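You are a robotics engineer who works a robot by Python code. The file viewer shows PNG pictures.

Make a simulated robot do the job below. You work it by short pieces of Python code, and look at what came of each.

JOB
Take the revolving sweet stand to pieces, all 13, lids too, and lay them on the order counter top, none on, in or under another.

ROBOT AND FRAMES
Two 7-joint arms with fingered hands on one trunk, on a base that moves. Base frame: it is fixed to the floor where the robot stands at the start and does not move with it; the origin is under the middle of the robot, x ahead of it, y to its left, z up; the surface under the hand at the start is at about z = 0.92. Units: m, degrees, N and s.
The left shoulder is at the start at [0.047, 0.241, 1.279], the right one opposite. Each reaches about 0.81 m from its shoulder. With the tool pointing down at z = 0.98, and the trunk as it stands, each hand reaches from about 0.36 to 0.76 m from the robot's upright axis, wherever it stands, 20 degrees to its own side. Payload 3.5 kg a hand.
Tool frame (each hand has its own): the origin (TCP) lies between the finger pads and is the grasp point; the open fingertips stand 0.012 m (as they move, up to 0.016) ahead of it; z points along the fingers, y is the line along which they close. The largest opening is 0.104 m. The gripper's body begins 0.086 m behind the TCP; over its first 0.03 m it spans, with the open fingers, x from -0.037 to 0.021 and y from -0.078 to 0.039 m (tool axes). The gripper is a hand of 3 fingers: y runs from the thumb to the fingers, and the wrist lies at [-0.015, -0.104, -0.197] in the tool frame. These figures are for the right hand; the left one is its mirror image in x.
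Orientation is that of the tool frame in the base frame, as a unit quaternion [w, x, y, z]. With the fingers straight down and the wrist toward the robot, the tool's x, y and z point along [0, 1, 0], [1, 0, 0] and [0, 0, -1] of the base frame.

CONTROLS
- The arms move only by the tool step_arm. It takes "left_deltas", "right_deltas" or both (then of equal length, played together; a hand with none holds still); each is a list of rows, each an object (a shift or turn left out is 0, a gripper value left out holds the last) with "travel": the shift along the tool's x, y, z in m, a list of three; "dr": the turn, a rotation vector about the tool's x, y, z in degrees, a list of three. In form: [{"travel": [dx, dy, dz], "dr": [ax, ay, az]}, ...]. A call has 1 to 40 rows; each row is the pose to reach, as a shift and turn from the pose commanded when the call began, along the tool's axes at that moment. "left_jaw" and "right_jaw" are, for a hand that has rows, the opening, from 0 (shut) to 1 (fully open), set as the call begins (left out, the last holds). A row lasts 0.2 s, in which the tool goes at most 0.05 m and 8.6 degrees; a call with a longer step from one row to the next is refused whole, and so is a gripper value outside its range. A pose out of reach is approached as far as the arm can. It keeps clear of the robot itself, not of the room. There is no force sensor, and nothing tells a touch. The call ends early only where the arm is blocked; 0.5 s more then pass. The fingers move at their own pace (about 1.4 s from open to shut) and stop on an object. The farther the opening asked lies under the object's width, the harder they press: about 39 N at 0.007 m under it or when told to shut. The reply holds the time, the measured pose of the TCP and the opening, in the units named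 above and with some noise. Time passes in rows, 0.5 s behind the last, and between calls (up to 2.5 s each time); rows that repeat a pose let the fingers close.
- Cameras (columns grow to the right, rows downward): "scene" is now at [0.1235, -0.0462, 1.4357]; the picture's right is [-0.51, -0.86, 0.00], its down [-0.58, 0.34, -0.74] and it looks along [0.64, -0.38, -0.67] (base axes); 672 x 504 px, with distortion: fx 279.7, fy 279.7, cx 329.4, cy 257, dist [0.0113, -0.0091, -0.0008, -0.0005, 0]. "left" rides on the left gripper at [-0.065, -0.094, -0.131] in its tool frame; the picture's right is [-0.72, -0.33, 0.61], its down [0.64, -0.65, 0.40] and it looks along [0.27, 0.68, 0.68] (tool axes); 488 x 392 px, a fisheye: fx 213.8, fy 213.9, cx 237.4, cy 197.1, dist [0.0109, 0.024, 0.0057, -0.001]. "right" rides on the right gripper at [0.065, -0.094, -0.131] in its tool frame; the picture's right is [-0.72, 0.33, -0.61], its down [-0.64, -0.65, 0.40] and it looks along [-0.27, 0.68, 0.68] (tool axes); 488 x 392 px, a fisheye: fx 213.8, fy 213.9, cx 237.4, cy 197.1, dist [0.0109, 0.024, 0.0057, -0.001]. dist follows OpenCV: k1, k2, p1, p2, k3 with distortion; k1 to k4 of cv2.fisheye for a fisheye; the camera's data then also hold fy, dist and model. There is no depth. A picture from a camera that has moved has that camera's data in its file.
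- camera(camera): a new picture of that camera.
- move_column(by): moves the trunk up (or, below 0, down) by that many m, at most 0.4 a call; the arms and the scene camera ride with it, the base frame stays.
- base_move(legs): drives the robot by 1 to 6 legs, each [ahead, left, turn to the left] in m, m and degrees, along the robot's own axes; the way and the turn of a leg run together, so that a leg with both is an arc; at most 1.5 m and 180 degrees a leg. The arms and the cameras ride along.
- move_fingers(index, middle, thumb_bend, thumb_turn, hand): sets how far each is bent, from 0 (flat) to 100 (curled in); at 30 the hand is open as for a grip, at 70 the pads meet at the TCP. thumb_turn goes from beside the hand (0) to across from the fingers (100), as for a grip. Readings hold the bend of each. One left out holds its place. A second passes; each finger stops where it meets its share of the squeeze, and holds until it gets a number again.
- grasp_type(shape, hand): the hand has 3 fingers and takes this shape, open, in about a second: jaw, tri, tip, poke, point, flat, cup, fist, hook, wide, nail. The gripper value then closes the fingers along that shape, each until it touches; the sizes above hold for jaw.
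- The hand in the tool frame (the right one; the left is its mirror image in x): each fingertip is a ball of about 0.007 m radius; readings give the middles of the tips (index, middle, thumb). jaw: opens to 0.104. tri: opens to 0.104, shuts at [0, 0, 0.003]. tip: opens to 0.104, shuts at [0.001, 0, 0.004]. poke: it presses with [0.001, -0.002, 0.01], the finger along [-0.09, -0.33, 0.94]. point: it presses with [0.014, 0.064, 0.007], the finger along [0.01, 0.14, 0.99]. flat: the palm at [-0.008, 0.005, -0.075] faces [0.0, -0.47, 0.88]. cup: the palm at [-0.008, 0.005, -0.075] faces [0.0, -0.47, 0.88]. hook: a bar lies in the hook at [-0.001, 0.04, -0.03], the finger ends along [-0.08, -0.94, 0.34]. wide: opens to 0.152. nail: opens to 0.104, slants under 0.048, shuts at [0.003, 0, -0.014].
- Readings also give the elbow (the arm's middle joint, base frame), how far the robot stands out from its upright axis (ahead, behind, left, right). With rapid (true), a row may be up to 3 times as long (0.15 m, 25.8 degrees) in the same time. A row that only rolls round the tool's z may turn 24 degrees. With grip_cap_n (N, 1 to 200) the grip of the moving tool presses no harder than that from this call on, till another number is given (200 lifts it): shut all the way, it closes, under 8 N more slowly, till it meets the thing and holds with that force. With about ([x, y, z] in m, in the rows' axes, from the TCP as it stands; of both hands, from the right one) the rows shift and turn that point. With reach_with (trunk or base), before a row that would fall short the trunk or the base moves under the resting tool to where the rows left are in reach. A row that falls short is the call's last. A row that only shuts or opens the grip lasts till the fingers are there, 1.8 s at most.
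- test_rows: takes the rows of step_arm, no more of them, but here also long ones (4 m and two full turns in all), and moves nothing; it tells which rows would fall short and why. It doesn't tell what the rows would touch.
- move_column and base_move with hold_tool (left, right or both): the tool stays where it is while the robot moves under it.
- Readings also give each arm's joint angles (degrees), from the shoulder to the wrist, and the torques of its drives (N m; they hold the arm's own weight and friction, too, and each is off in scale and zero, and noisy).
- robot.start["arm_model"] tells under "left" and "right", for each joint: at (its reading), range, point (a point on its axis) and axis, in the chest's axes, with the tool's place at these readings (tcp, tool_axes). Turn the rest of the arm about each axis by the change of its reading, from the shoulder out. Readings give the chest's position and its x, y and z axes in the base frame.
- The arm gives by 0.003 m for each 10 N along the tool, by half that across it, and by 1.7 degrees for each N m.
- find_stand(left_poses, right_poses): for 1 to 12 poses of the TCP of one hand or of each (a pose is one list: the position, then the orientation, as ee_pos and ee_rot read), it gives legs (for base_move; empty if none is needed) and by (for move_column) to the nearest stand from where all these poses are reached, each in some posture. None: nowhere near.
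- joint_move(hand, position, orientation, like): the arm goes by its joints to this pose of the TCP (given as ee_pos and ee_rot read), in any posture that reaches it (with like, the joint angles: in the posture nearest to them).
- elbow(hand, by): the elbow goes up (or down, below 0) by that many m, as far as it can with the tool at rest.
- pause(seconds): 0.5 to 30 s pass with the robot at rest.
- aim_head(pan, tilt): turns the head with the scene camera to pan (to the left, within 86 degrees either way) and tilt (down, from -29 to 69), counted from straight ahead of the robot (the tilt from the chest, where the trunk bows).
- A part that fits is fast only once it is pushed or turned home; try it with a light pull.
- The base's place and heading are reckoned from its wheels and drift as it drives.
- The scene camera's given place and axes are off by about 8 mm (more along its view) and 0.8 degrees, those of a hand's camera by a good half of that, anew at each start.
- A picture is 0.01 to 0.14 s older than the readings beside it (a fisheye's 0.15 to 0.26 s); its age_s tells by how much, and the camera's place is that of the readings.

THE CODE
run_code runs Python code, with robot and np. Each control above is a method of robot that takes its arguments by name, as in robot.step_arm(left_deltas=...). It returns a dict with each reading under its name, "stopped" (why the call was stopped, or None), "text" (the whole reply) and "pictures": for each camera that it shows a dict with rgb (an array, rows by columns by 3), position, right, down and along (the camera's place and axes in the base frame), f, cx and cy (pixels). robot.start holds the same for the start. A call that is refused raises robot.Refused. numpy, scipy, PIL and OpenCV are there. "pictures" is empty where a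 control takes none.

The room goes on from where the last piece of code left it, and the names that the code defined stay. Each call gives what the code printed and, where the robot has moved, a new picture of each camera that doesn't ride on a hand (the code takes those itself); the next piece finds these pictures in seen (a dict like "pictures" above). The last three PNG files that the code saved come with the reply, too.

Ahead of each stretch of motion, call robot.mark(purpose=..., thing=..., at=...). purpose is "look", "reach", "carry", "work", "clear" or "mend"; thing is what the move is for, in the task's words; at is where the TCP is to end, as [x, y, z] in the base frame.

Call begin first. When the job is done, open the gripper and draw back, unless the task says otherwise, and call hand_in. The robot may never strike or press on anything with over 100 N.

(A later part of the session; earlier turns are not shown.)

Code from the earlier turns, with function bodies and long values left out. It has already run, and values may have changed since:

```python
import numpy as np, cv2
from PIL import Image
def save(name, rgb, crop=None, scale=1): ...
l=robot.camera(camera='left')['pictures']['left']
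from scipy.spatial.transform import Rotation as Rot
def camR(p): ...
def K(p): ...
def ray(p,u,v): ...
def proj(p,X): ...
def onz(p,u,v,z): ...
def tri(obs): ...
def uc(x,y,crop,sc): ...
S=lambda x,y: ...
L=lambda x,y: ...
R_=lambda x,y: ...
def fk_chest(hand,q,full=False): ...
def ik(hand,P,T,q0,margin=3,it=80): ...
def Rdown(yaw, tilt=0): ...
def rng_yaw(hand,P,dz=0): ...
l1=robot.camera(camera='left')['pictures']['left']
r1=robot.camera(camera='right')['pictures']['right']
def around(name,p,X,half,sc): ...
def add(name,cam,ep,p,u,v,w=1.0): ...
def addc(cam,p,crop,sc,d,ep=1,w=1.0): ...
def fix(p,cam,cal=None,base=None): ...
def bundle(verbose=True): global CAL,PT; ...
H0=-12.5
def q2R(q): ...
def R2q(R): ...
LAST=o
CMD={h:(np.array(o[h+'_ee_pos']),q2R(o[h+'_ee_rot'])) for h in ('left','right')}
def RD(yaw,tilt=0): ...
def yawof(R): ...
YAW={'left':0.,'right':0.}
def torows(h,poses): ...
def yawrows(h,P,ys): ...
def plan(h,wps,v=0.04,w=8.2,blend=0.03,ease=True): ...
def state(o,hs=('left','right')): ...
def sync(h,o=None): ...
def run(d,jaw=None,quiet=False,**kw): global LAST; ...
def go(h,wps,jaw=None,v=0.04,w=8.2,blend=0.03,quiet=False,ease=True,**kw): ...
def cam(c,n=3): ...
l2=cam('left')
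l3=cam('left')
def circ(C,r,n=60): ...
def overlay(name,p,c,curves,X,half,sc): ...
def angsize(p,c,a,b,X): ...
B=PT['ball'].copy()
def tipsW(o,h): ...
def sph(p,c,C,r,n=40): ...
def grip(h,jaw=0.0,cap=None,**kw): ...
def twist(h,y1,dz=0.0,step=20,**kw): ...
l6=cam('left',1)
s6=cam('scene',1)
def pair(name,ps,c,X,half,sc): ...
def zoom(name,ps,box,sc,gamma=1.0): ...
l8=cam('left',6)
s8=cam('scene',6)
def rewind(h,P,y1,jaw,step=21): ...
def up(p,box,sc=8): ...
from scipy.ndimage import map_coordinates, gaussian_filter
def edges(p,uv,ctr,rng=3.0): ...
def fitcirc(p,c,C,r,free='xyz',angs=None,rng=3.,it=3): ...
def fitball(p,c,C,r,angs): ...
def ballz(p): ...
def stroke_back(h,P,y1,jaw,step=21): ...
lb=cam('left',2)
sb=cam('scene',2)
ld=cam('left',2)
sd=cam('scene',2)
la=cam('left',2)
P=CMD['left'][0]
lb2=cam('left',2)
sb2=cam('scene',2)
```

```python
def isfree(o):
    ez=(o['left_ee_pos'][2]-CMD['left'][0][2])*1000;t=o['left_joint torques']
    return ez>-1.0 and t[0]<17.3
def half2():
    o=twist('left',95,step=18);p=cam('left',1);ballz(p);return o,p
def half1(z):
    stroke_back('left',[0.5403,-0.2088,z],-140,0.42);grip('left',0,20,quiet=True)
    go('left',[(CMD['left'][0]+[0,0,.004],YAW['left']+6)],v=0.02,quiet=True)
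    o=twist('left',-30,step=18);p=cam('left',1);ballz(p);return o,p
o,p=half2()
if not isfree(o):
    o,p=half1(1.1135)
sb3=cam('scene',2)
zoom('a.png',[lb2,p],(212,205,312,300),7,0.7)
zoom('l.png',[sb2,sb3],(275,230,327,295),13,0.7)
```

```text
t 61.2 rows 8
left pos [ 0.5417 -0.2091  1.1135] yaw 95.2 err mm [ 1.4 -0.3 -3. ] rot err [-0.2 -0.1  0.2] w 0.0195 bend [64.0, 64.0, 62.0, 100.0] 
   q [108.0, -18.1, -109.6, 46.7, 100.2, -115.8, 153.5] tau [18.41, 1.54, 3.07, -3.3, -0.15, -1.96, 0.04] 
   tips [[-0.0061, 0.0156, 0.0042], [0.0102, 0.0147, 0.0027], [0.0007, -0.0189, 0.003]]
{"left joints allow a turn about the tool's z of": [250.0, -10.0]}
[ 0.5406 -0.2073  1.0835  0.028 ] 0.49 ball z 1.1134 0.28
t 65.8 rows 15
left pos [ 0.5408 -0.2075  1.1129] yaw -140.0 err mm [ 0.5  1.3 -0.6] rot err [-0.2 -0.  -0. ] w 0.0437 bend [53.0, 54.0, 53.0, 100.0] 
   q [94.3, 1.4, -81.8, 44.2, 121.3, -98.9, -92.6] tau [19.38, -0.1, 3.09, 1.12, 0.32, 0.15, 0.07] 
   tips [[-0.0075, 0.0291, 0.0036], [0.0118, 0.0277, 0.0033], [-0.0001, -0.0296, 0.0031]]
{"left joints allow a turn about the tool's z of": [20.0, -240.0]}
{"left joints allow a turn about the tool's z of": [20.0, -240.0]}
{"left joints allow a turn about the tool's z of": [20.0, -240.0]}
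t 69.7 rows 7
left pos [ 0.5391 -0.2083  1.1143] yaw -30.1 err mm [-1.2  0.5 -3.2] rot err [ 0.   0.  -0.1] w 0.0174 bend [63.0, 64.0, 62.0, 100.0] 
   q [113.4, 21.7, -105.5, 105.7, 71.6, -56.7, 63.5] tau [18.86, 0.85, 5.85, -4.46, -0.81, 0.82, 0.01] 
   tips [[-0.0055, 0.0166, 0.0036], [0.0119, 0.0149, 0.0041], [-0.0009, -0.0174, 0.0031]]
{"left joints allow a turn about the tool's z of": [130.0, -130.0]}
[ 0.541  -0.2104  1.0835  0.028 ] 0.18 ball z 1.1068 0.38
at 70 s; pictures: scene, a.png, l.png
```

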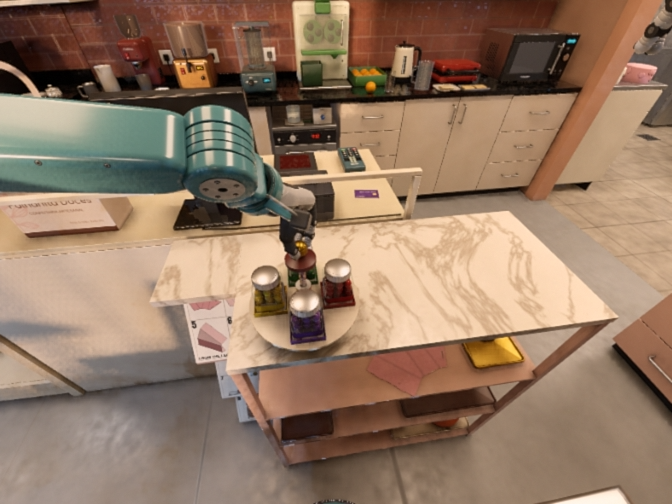

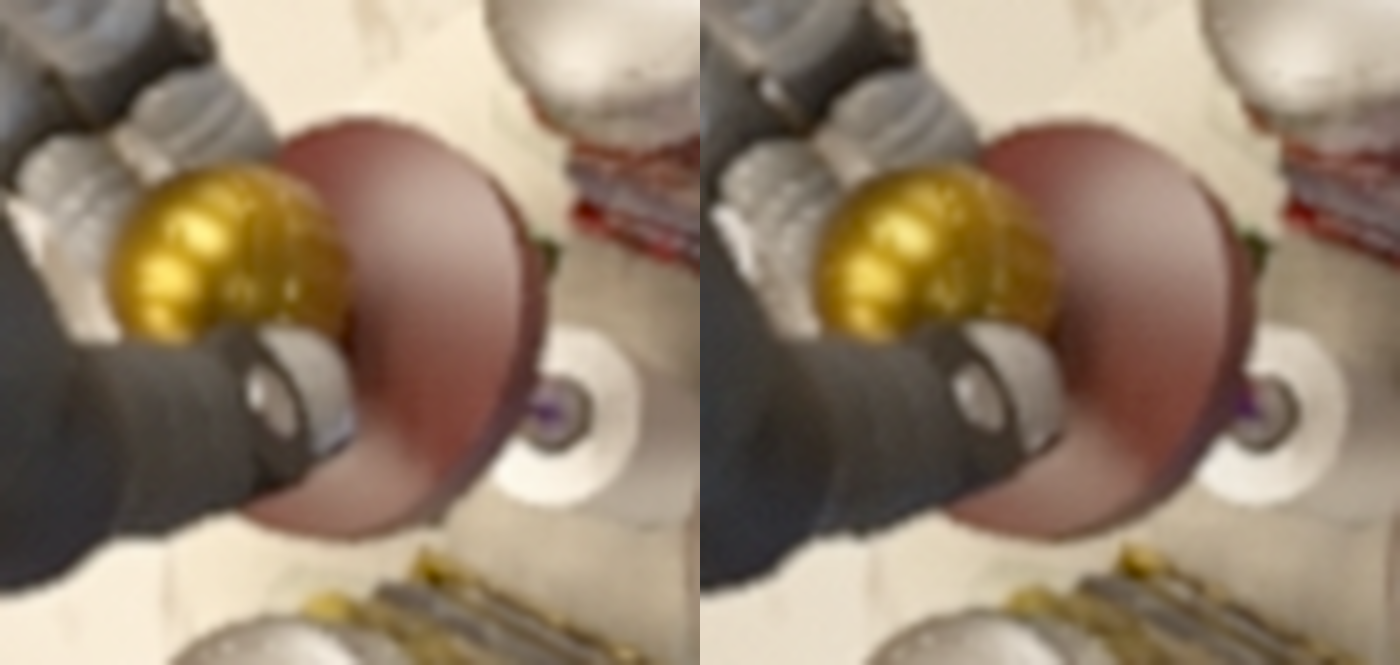

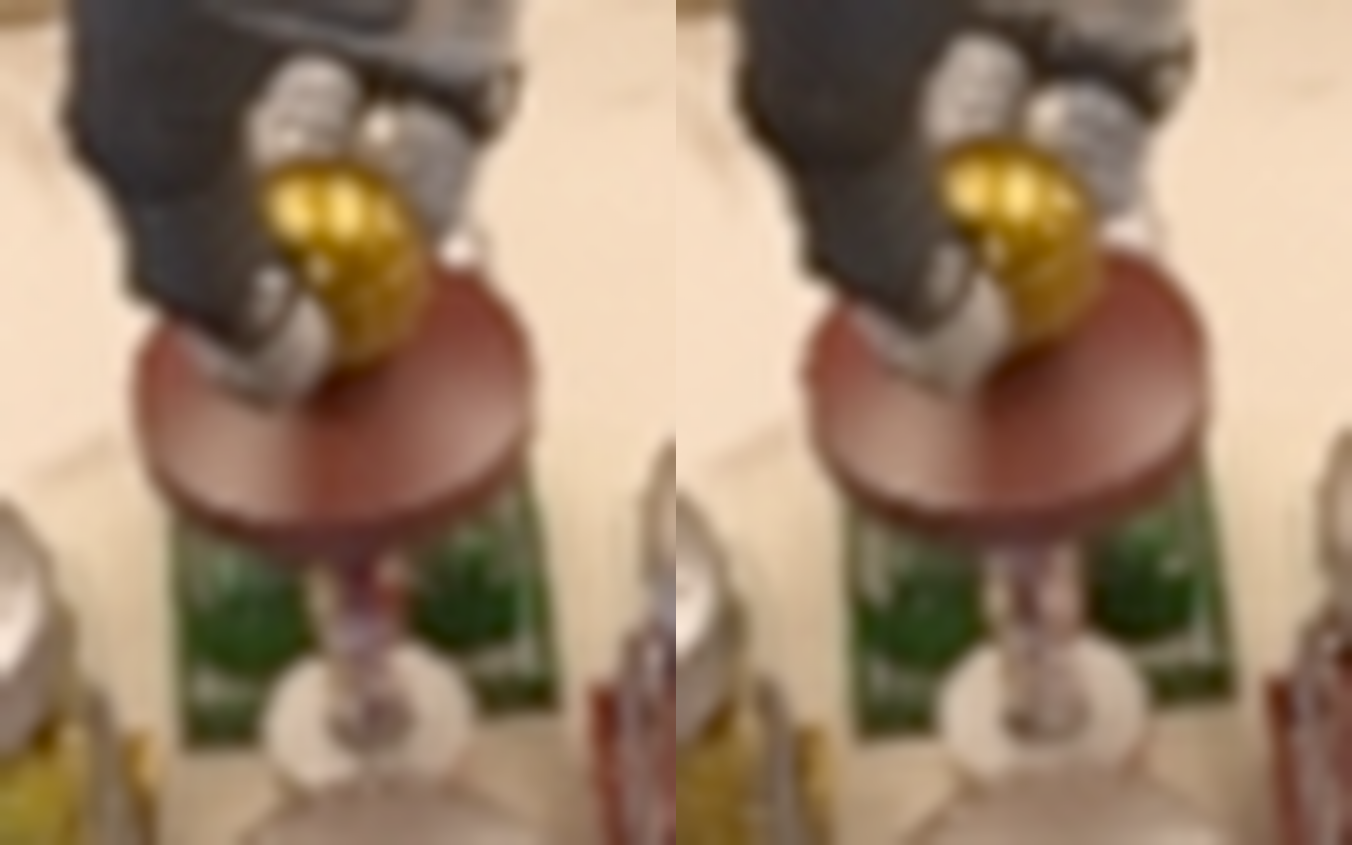

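```python
def run(d,jaw=None,quiet=False,**kw):
    global LAST
    n=max(len(v[0]) for v in d.values());a={}
    for h,(ps,y) in d.items():
        ps=ps+[ps[-1]]*(n-len(ps));a[h+'_deltas']=torows(h,ps)
        if jaw and jaw.get(h) is not None: a[h+'_jaw']=float(jaw[h])
    o=robot.step_arm(**a,**kw);LAST=o
    for h,(ps,y) in d.items(): CMD[h]=ps[-1];YAW[h]=y
    if o['stopped']:
        print('STOPPED',o['stopped']);print(o['text'])
    elif not quiet: print('t',o['time'],'rows',n);state(o,d.keys())
    extra=[k for k in o if k not in robot.start and k!='pictures' and not (quiet and 'allow' in k)]
    if extra: print({k:o[k] for k in extra})
    return o
def stroke_back(h,P,y1,jaw,step=22,quiet=True):
    P=np.array(P,float);P0,R=CMD[h];y0=YAW[h];n=int(np.ceil(abs(y1-y0)/step))+1
    wts=np.ones(n);wts[0]=.5;wts[-1]=.5;s=np.cumsum(wts)/wts.sum()
    ps=[(P0,R),(P,R)]+[(P,R@Rot.from_euler('z',-(y1-y0)*t,degrees=True).as_matrix()) for t in s]
    return run({h:(ps,y1)},{h:jaw},quiet)
def twist2(h,y1,dz=0.0,step=20,**kw):
    P,R=CMD[h];y0=YAW[h];P=P+[0,0,dz];ya=y0+7*np.sign(y1-y0);n=int(np.ceil(abs(y1-ya)/step));wts=np.ones(n+1);wts[0]=.7;wts[-1]=.4;s=np.cumsum(wts)/wts.sum()
    ys=[ya]+list(ya+(y1-ya)*s)
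    return run({h:([(P,R@Rot.from_euler('z',-(y-y0),degrees=True).as_matrix()) for y in ys],y1)},**kw)
def ballz(p,z0):
    x,e,n=fitcirc(p,'left',[B[0],B[1],1.0885],0.028,'xy',[(255,315),(80,110)],rng=4)
    x3,e3,n3=fitcirc(p,'left',[x[0],x[1],1.0835],0.028,'xy',[(270,80)],rng=3)
    Cb,eb=fitball(p,'left',[B[0],B[1],z0],0.0133,[(150,300)])
    q=fix(p,'left');d=Cb-q['position'];hd=d[:2]/np.linalg.norm(d[:2]);zb=q['position'][2]+d[2]*((x3[:2]-q['position'][:2])@hd)/np.linalg.norm(d[:2])
    print(x3.round(4),round(e3,2),'ball z',round(zb,4),round(eb,2))
o=twist('left',95,step=19);p=cam('left',1);ballz(p,1.116)
z=1.1142
for k in range(2):
    if isfree(o) or o['stopped']: break
    stroke_back('left',[0.5403,-0.2088,z],-142,0.42);grip('left',0,20,quiet=True)
    o=twist2('left',96,0.004);p=cam('left',1);ballz(p,z+.002);z+=.0008
sb3=cam('scene',2)
zoom('a.png',[l8,p],(212,205,312,300),7,0.7)
zoom('l.png',[s8,sb3],(275,230,327,295),13,0.7)
```

```text
t 71.8 rows 8
left pos [ 0.5397 -0.2075  1.1143] yaw 95.5 err mm [-0.6  1.3 -3.2] rot err [ 0.1 -0.   0.5] w 0.0177 bend [64.0, 64.0, 62.0, 100.0] 
   q [107.6, -18.7, -111.0, 45.8, 101.1, -115.3, 153.1] tau [17.32, 1.0, 2.35, -2.64, -0.09, -1.88, -0.03] 
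   tips [[-0.0055, 0.0166, 0.0036], [0.0119, 0.0149, 0.0041], [-0.0006, -0.0179, 0.0031]]
{"left joints allow a turn about the tool's z of": [250.0, -10.0]}
[ 0.5408 -0.206   1.0835  0.028 ] 0.5 ball z 1.1131 0.27
t 81.6 rows 14
left pos [ 0.5417 -0.2079  1.1189] yaw 96.2 err mm [1.4 0.9 0.7] rot err [ 0.3 -0.4  0.2] w 0.0156 bend [63.0, 68.0, 62.0, 100.0] 
   q [107.4, -19.2, -111.1, 44.4, 100.7, -115.8, 153.0] tau [15.22, 0.76, 2.16, -2.36, -0.15, -0.05, -0.04] 
   tips [[-0.0066, 0.0157, 0.005], [0.0108, 0.0123, 0.0018], [-0.0013, -0.0172, 0.0024]]
{"left joints allow a turn about the tool's z of": [250.0, -10.0]}
[ 0.5406 -0.2082  1.0835  0.028 ] 0.45 ball z 1.1172 0.72
at 82 s; pictures: scene, a.png, l.png
```

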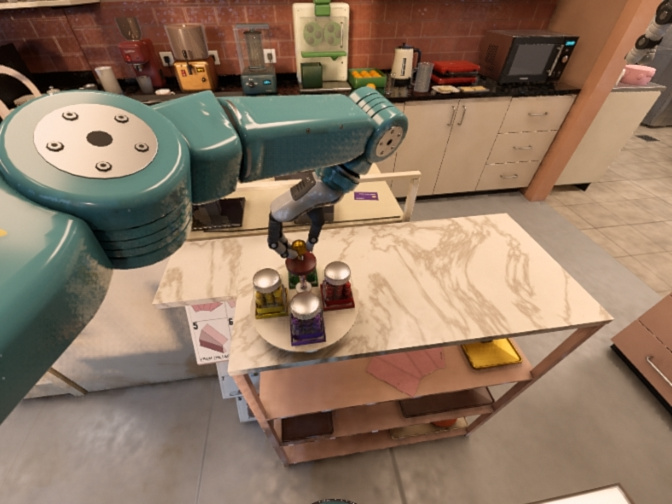

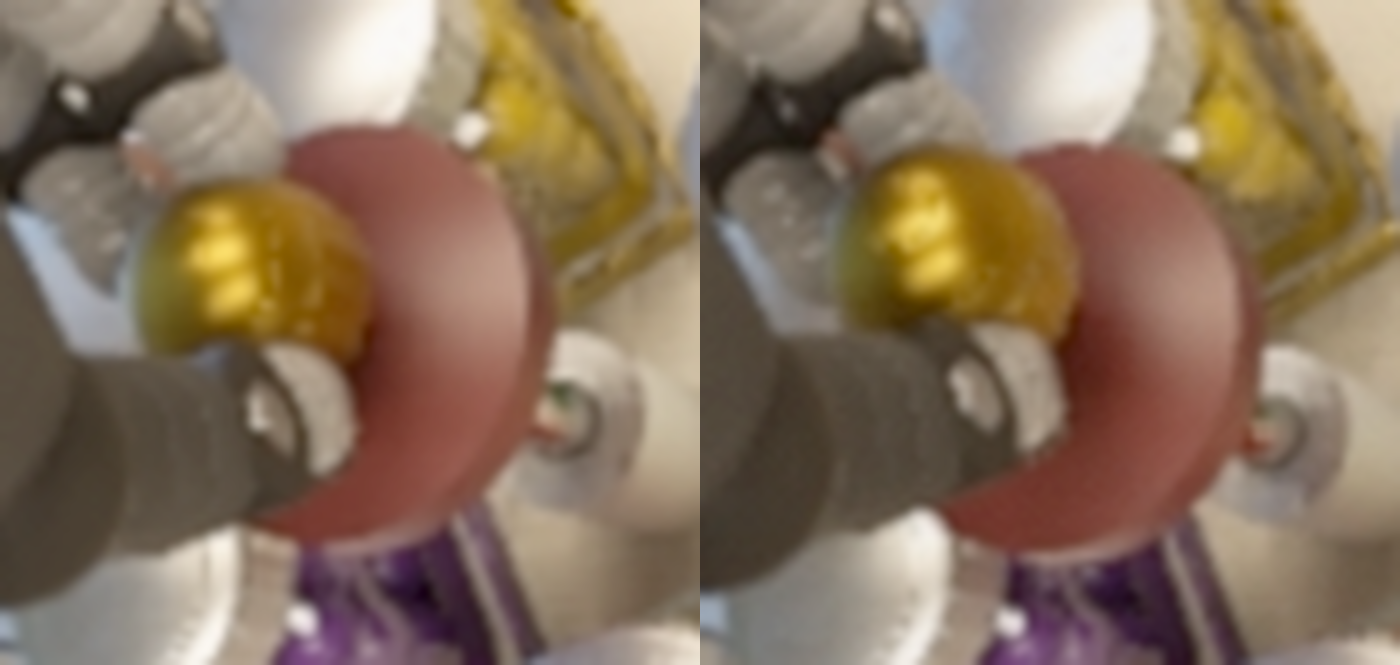

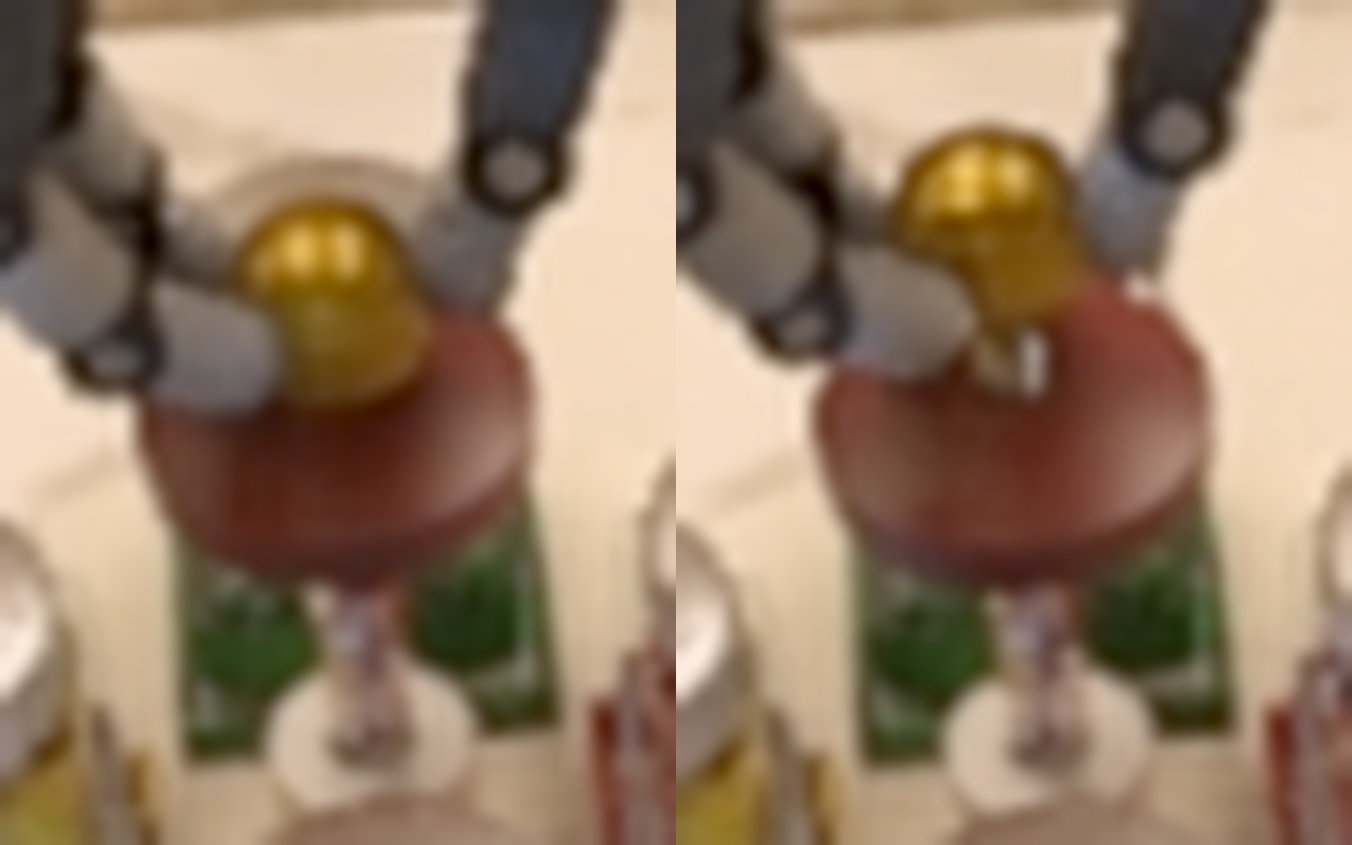

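```python
FL=np.array([0.4747,-0.0313]);Uv=np.array([np.sin(np.radians(H0)),-np.cos(np.radians(H0))]);Vv=np.array([np.cos(np.radians(H0)),np.sin(np.radians(H0))])
def W(u,v,z): return np.r_[FL+u*Uv+v*Vv,z]
def UV(P): d=np.array(P)[:2]-FL;return np.array([d@Uv,d@Vv]).round(4)
ZT=0.92
robot.mark(purpose='carry',thing='ball knob of the sweet stand',at=[float(x) for x in W(0.13,0.30,0.934)])
o=go('left',[(CMD['left'][0]+[0,0,.03],YAW['left']-8)],v=0.015)
pk=cam('left',2);sk=cam('scene',3)
zoom('a.png',[pk],(190,180,340,330),6,0.7)
zoom('l.png',[sk],(265,205,335,295),11,0.7)
q=fix(sk,'scene')
for nm,(u,v) in {'FL':(228.5,371),'FR':(611,319),'BR':(507,213),'BL':(173,242),'in':(235,297)}.items(): print(nm,UV(onz(q,u,v,ZT)))
print('axis',UV(B))
def test(h,wps,**k):
    ps,y=plan(h,wps,v=0.08,w=20,blend=0,ease=False);t=robot.test_rows(**{h+'_deltas':torows(h,ps)});print(len(ps),t['text'].split('\n')[0])
for u,v,y in [(0.13,0.30,-50),(0.13,0.31,-60),(0.21,0.30,-50),(0.04,0.32,-40)]:
    test('left',[(W(u,v-.04,1.12),y),(W(u,v,.934),y)])
```

```text
t 82.7 rows 4
left pos [ 0.5429 -0.2084  1.1471] yaw 88.3 err mm [ 2.6  0.4 -1.1] rot err [-0.  -0.3  0.2] w 0.0156 bend [62.0, 67.0, 62.0, 100.0] 
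   q [111.8, -16.4, -108.8, 51.4, 99.3, -115.3, 148.3] tau [17.32, 1.89, 3.01, -3.6, -0.3, -0.69, -0.01] 
   tips [[-0.0056, 0.0158, 0.0051], [0.0109, 0.0121, 0.0033], [-0.0013, -0.0172, 0.0024]]
{"left joints allow a turn about the tool's z of": [240.0, -10.0]}
FL [0.0013 0.0009]
FR [ 0.8116 -0.0084]
BR [0.8231 0.3885]
BL [-0.1945  0.4069]
in [-0.0026  0.1789]
axis [0.1583 0.1015]
10 left hand would fall short: row 10 (row 10: the arm is stretched; short by 0.069 m and 0.0 degrees; the last pose is in reach with the trunk moved by -0.2 m; with reach_with the robot looks for a place from which the rows are in reach)
10 left hand would fall short: row 9, 10 (row 9: the arm is stretched; short by 0.071 m and 0.0 degrees; the last pose is in reach with the trunk moved by -0.15 m; with reach_with the robot looks for a place from which the rows are in reach)
10 left hand would fall short: row 8, 9, 10 (row 8: the arm is stretched; short by 0.003 m and 0.0 degrees; the last pose is in reach with the trunk moved by -0.15 m; with reach_with the robot looks for a place from which the rows are in reach)
9 left hand would fall short: row 9 (row 9: the arm is stretched; short by 0.054 m and 0.0 degrees; the last pose is in reach with the trunk moved by -0.05 m; with reach_with the robot looks for a place from which the rows are in reach)
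at 83 s; pictures: scene, a.png, l.png
```

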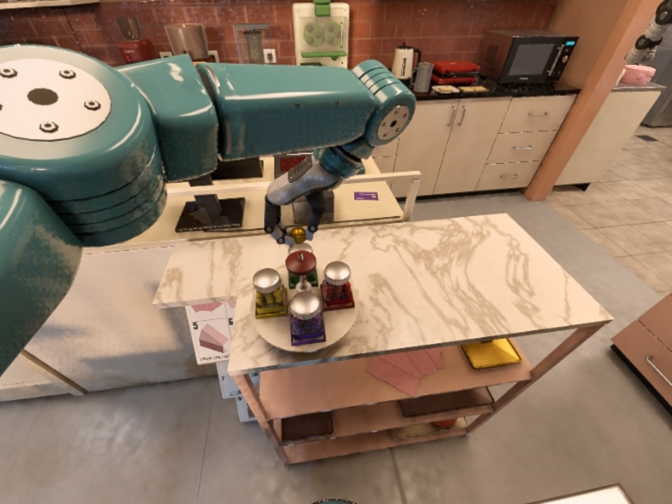

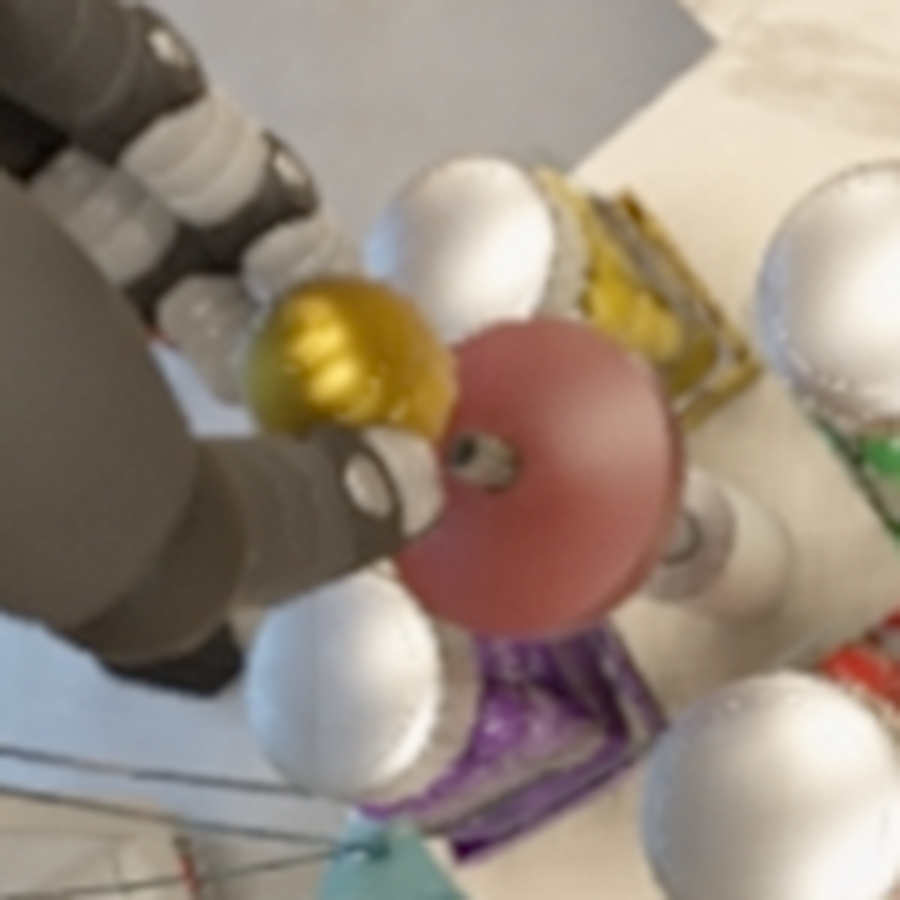

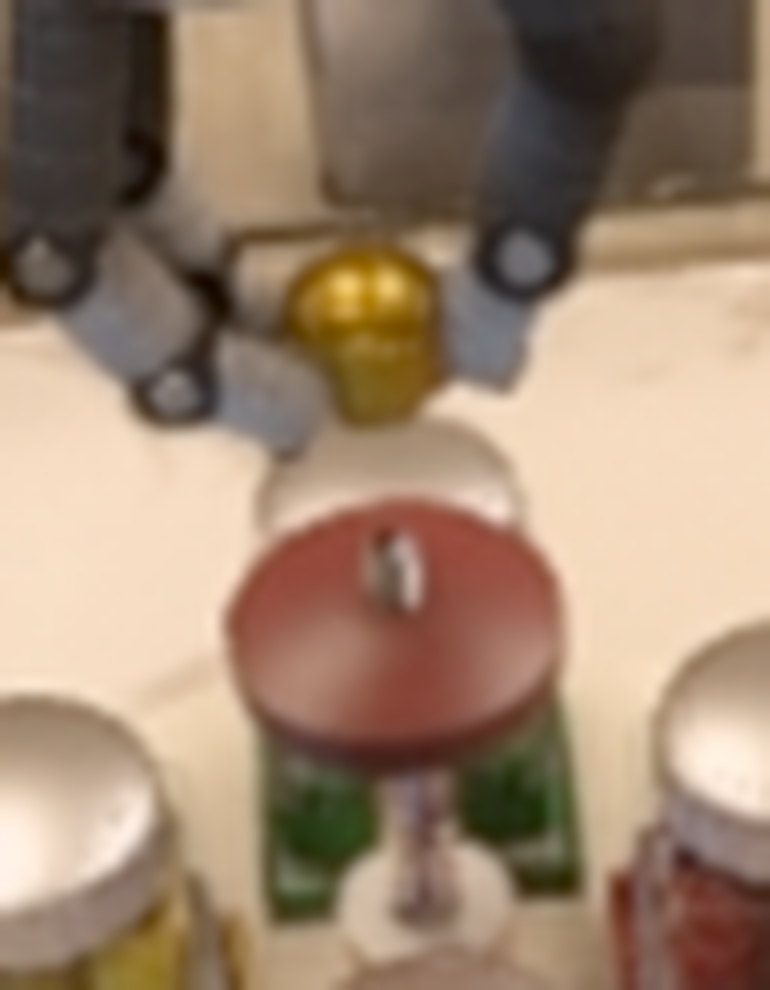

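```python
ok_=LAST;Pk=np.array(ok_['left_ee_pos']);Rk=q2R(ok_['left_ee_rot'])
Cd,e=tri([(fix(pk,'left'),*uc(335,368,(190,180),6)),(fix(sk,'scene'),*uc(366,313,(265,205),11))]);print(Cd,e,'tool',Rk.T@(Cd-Pk))
def ring(C,ax,r,n=36):
    ax=ax/np.linalg.norm(ax);a=np.cross(ax,[1,0.1,0]);a/=np.linalg.norm(a);b=np.cross(ax,a);t=np.linspace(0,2*np.pi,n)
    return C+r*(np.outer(np.cos(t),a)+np.outer(np.sin(t),b))
# reference: upright knob
B0=np.array([0.5405,-0.2075,1.1135])
overlay('r.png',ld,'left',[sph(ld,'left',B0,.0133),ring(B0-[0,0,.014],np.array([0,0,1.]),.0115)],B0,40,12)
ax=Rk@np.array([0.15,0.3,-1]);ax/=np.linalg.norm(ax)
overlay('a.png',pk,'left',[sph(pk,'left',Cd,.0133),ring(Cd-.014*ax,ax,.0115)],Cd,40,12)
overlay('l.png',sk,'scene',[sph(sk,'scene',Cd,.0133),ring(Cd-.014*ax,ax,.0115)],Cd,24,20)
for u,v,y in [(0.04,0.26,-25),(0.04,0.28,-15),(0.04,0.28,-25)]:
    test('left',[(W(u,v-.04,1.12),y),(W(u,v,.934),y)])
```

```text
[ 0.5457 -0.2095  1.1503] [[0.2, 0.5], [-0.2, -0.1]] tool [-0.00300362 -0.00037455 -0.00318245]
r.png crop (203, 203) scale 12
a.png crop (205, 201) scale 12
l.png crop (273, 208) scale 20
9 every row is in reach
8 every row is in reach
9 every row is in reach
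at 83 s; pictures: scene, r.png, a.png, l.png
```

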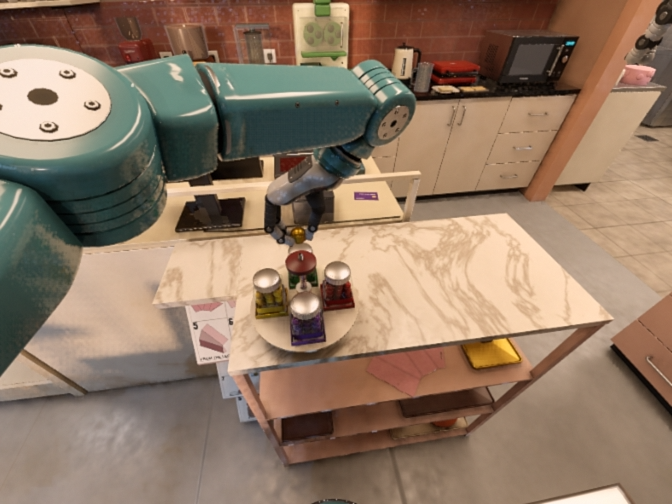

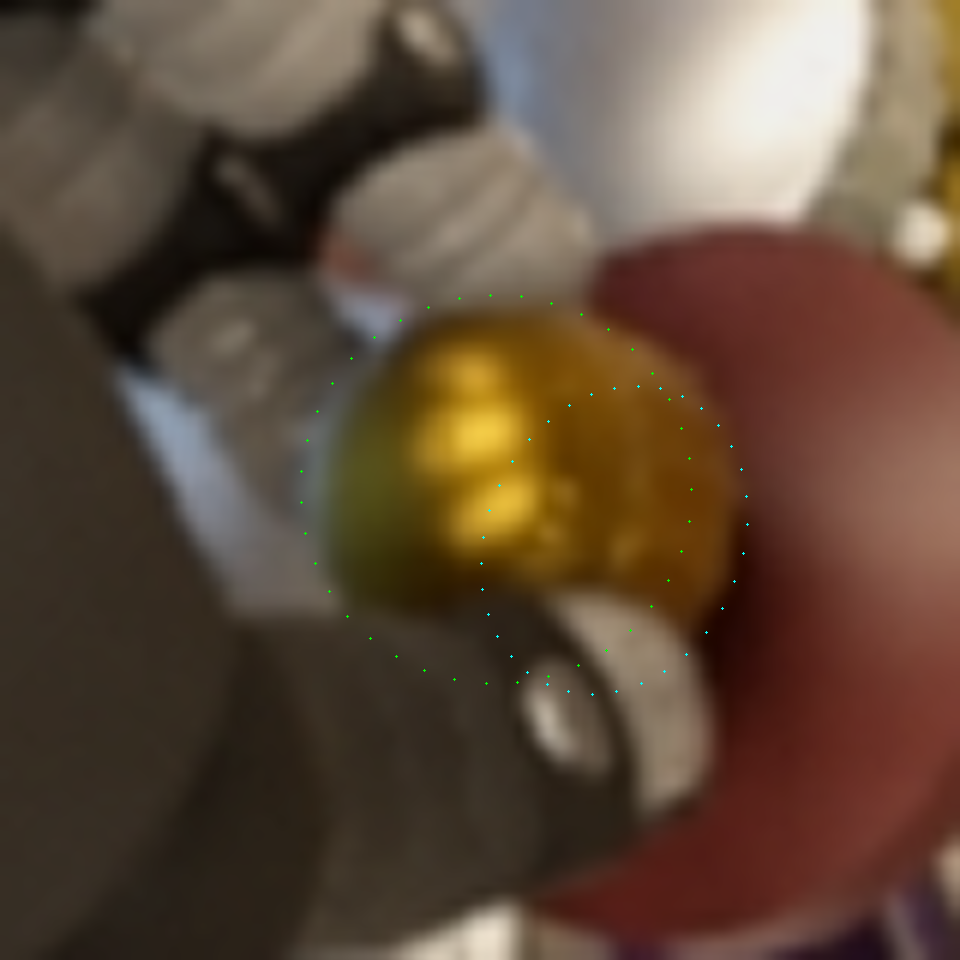

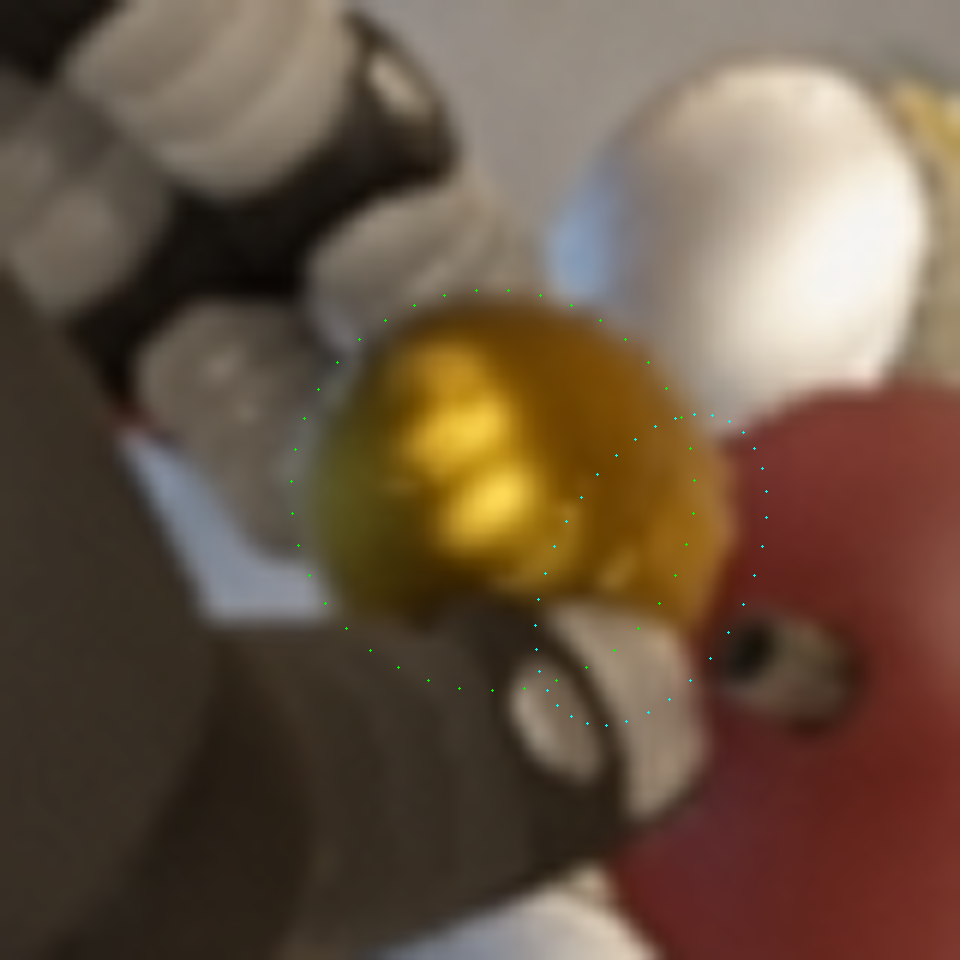

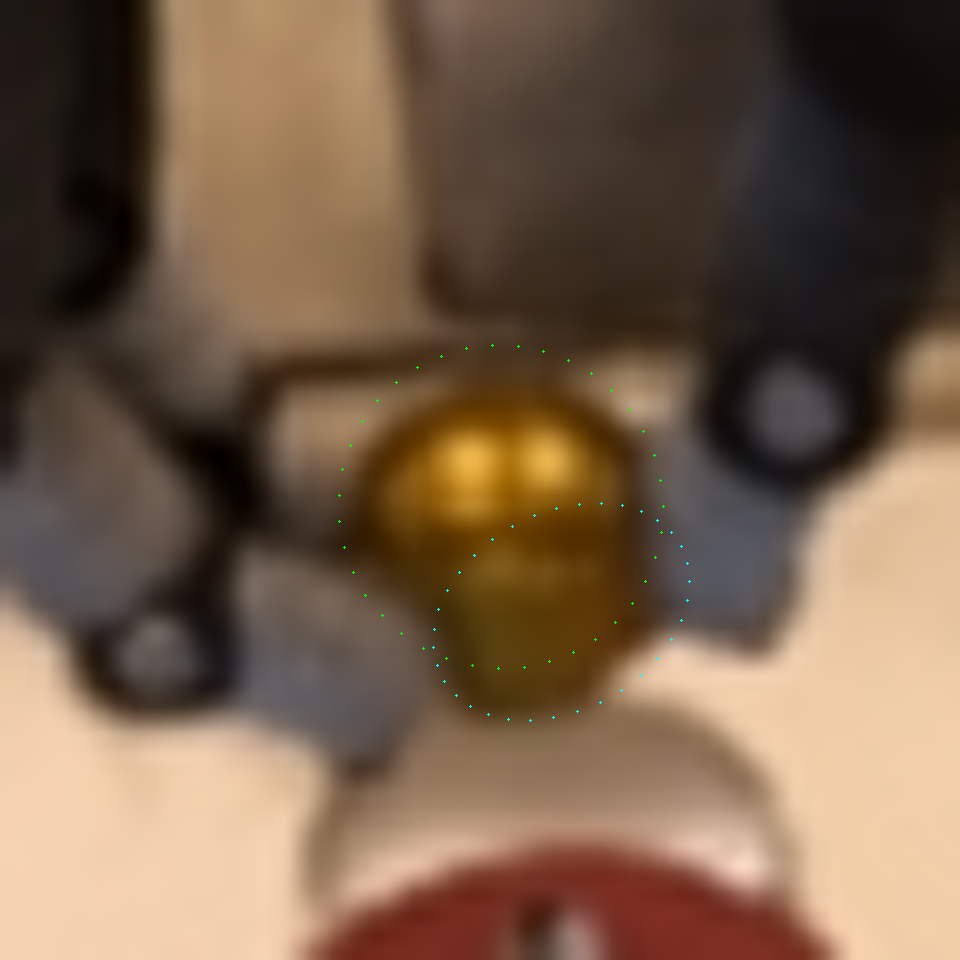

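```python
Pk=W(0.045,0.275,0.934)
robot.mark(purpose='carry',thing='ball knob of the sweet stand',at=[float(x) for x in Pk])
o=go('left',[(W(0.06,0.25,1.13),-5),(W(0.045,0.275,1.02),-25),(W(0.045,0.275,0.945),-25)],v=0.035)
pa=cam('left',1)
o=go('left',[(W(0.045,0.275,0.932),-25)],v=0.007)
pb=cam('left',2);sb=cam('scene',2)
zoom('a.png',[pa,pb],(180,170,330,320),5,0.8)
around('l.png',fix(sb,'scene'),Pk,50,9)
```

```text
t 86.8 rows 18
left pos [ 0.7351 -0.1367  0.945 ] yaw -25.0 err mm [ 1.7 -1.9  0. ] rot err [-0.2  0.1 -0. ] w 0.0147 bend [62.0, 66.0, 62.0, 100.0] 
   q [82.3, 16.8, -98.5, 51.8, 77.4, -37.7, 17.6] tau [19.96, -0.97, 3.82, -0.53, -0.05, 1.22, 0.0] 
   tips [[-0.0056, 0.0158, 0.0051], [0.0109, 0.013, 0.0044], [0.0004, -0.0169, 0.0033]]
{"left joints allow a turn about the tool's z of": [0.0, -70.0]}
t 87.6 rows 3
left pos [ 0.7355 -0.1339  0.9344] yaw -24.9 err mm [2.1 0.9 2.4] rot err [-0.1 -0.1  0.1] w 0.0147 bend [63.0, 66.0, 62.0, 100.0] 
   q [81.0, 16.5, -98.3, 50.5, 77.2, -36.6, 16.8] tau [16.48, -0.8, 3.08, 0.06, 0.03, 0.75, -0.02] 
   tips [[-0.0056, 0.0158, 0.0051], [0.0114, 0.012, 0.0051], [0.0004, -0.0169, 0.0033]]
{"left joints allow a turn about the tool's z of": [0.0, -70.0]}
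l.png crop (206, 211) scale 9
at 88 s; pictures: scene, a.png, l.png
```

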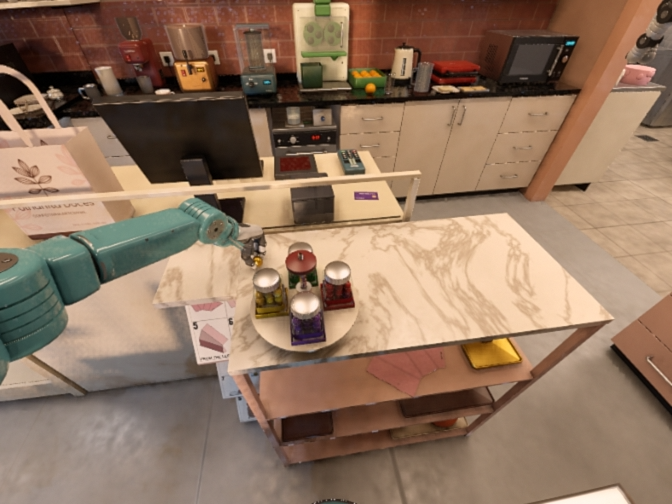

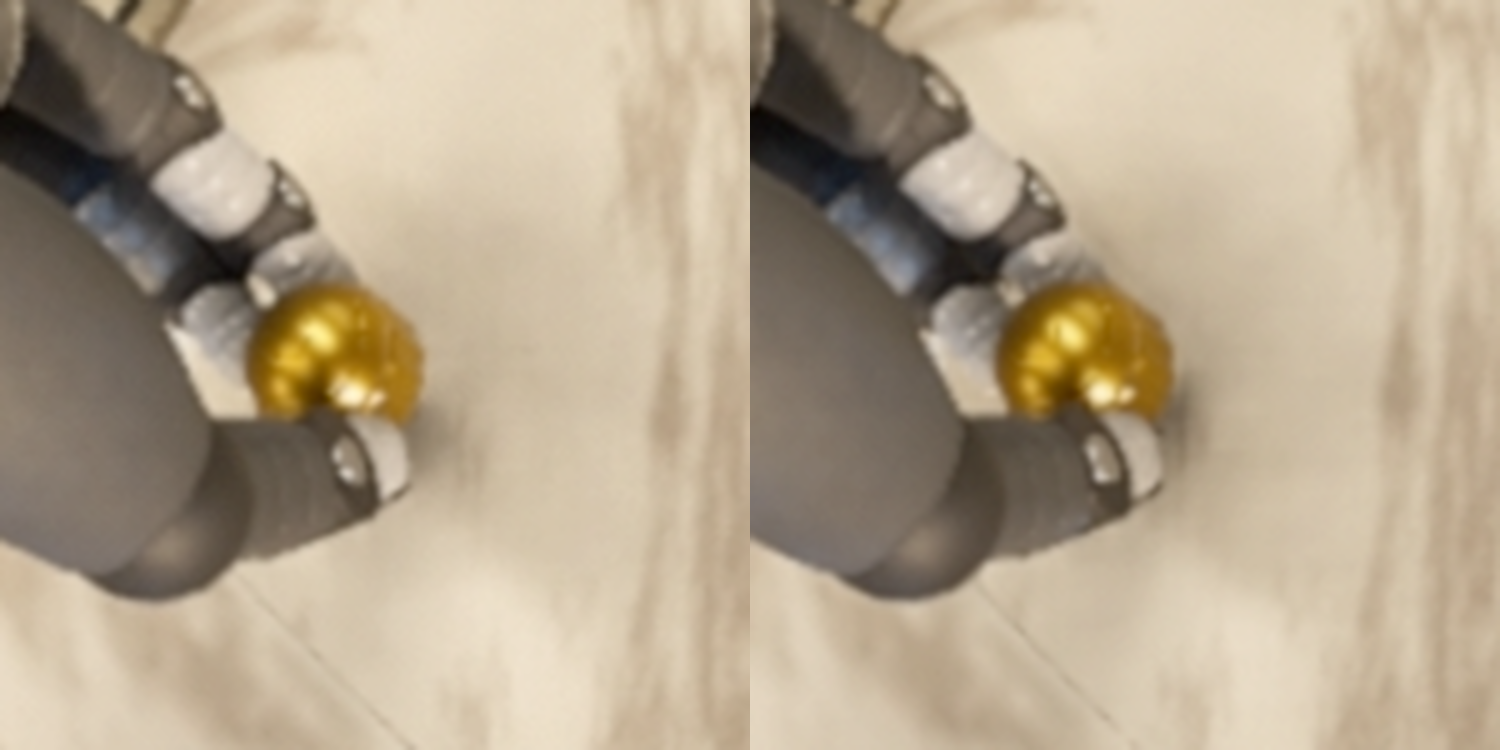

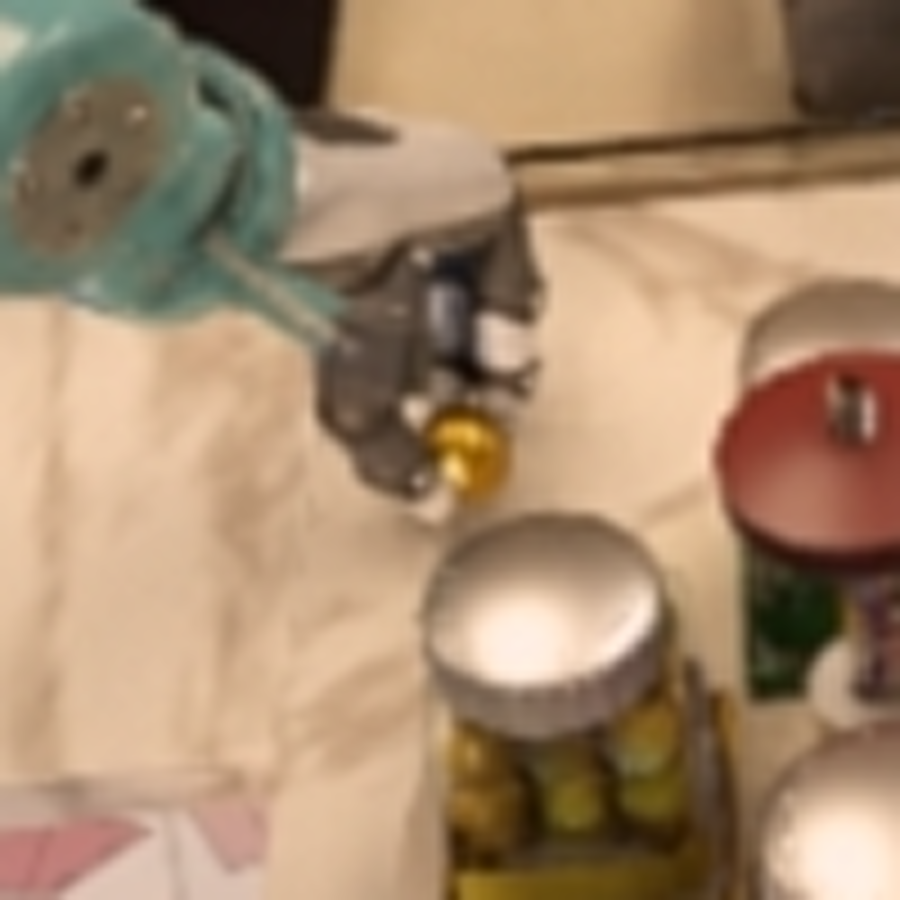

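```python
def ortho(p,c,u0,u1,v0,v1,z,res=0.001):
    uu,vv=np.meshgrid(np.arange(u0,u1,res),np.arange(v1,v0,-res))
    X=np.c_[FL+uu.reshape(-1,1)*Uv+vv.reshape(-1,1)*Vv,np.full(uu.size,z)];uv=proj(fix(p,c),X).astype(np.float32)
    return cv2.remap(p['rgb'],uv[:,0].reshape(uu.shape),uv[:,1].reshape(uu.shape),cv2.INTER_CUBIC)
def hp(im):
    g=np.log(im.astype(float).mean(2)+5);g=gaussian_filter(g,1.2)-gaussian_filter(g,7);return (g-g.mean())/g.std()
box=(0.07,0.17,0.24,0.36)
for nm,p,c in [('l2',l2,'left'),('l1',l1,'left'),('l',l,'left'),('r1',r1,'right'),('l3',l3,'left')]:
    zs=np.arange(0.905,0.936,.001);cc=[(hp(ortho(pb,'left',*box,z))*hp(ortho(p,c,*box,z))).mean() for z in zs];print(nm,zs[np.argmax(cc)].round(3),round(max(cc),2))
Image.fromarray(np.hstack([ortho(p,c,-0.05,0.25,0.15,0.42,0.92,0.0006) for p,c in [(pb,'left'),(l2,'left'),(l1,'left')]])).save('a.png')
```

```text
l2 0.905 0.06
l1 0.923 0.48
l 0.926 0.32
r1 0.924 0.18
l3 0.905 0.08
at 88 s; pictures: a.png
```

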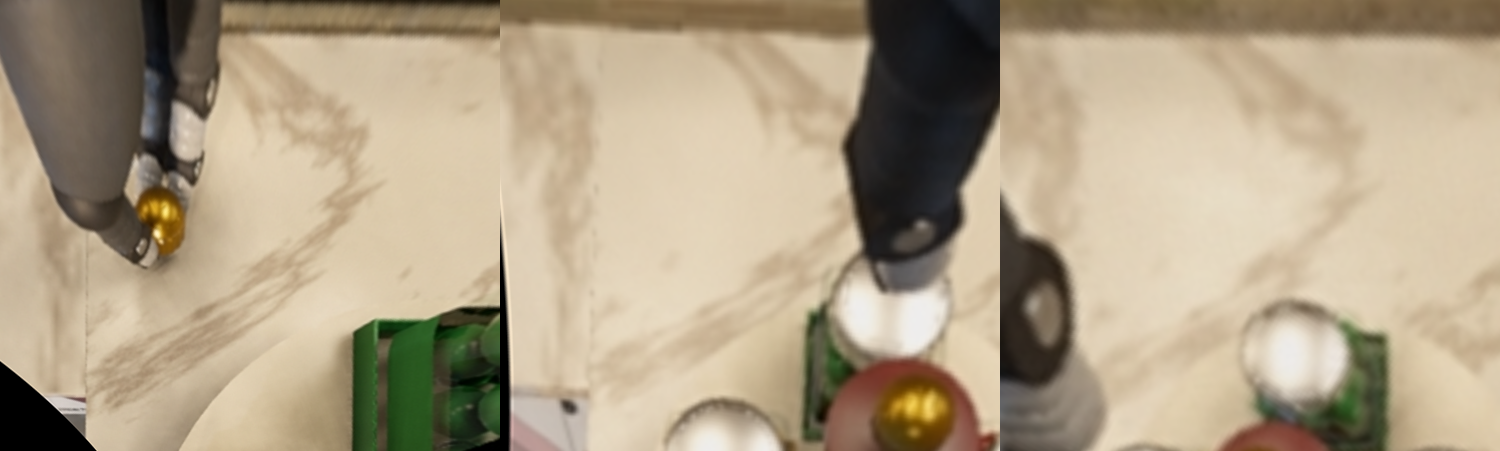

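```python
save('r.png',pb['rgb'],None,3)
robot.mark(purpose='clear',thing='ball knob of the sweet stand',at=[float(x) for x in W(0.045,0.275,0.98)])
P0=CMD['left'][0]
o=run({'left':([(P0+[0,0,.002],CMD['left'][1])]*3,YAW['left'])},{'left':0.45})
o=go('left',[(W(0.045,0.27,1.01),-25)],v=0.035)
pc=cam('left',2);sc_=cam('scene',2)
save('a.png',pc['rgb'],None,3)
around('l.png',fix(sc_,'scene'),Pk,50,9)
```

```text
t 88.7 rows 3
left pos [ 0.7333 -0.1355  0.9323] yaw -25.0 err mm [-0.1 -0.7 -1.7] rot err [ 0.  0. -0.] w 0.038 bend [54.0, 55.0, 55.0, 100.0] 
   q [81.0, 16.3, -98.3, 50.4, 77.2, -36.7, 16.8] tau [19.27, -0.51, 3.74, -0.06, -0.05, 0.95, 0.04] 
   tips [[-0.0046, 0.0283, 0.0041], [0.0107, 0.0258, 0.0041], [-0.0002, -0.0287, 0.0026]]
{"left joints allow a turn about the tool's z of": [0.0, -70.0]}
t 90.0 rows 4
left pos [ 0.7283 -0.1329  1.0094] yaw -24.9 err mm [-0.3  0.8 -0.6] rot err [ 0.1 -0.2  0.1] w 0.0459 bend [52.0, 52.0, 53.0, 100.0] 
   q [90.1, 21.7, -98.8, 62.4, 77.6, -44.0, 22.8] tau [18.78, -0.55, 4.75, -1.06, -0.04, 0.86, 0.02] 
   tips [[-0.0063, 0.0295, 0.0036], [0.011, 0.0295, 0.0042], [0.0001, -0.0305, 0.0031]]
{"left joints allow a turn about the tool's z of": [40.0, -80.0]}
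l.png crop (205, 211) scale 9
at 90 s; pictures: scene, r.png, a.png, l.png
```

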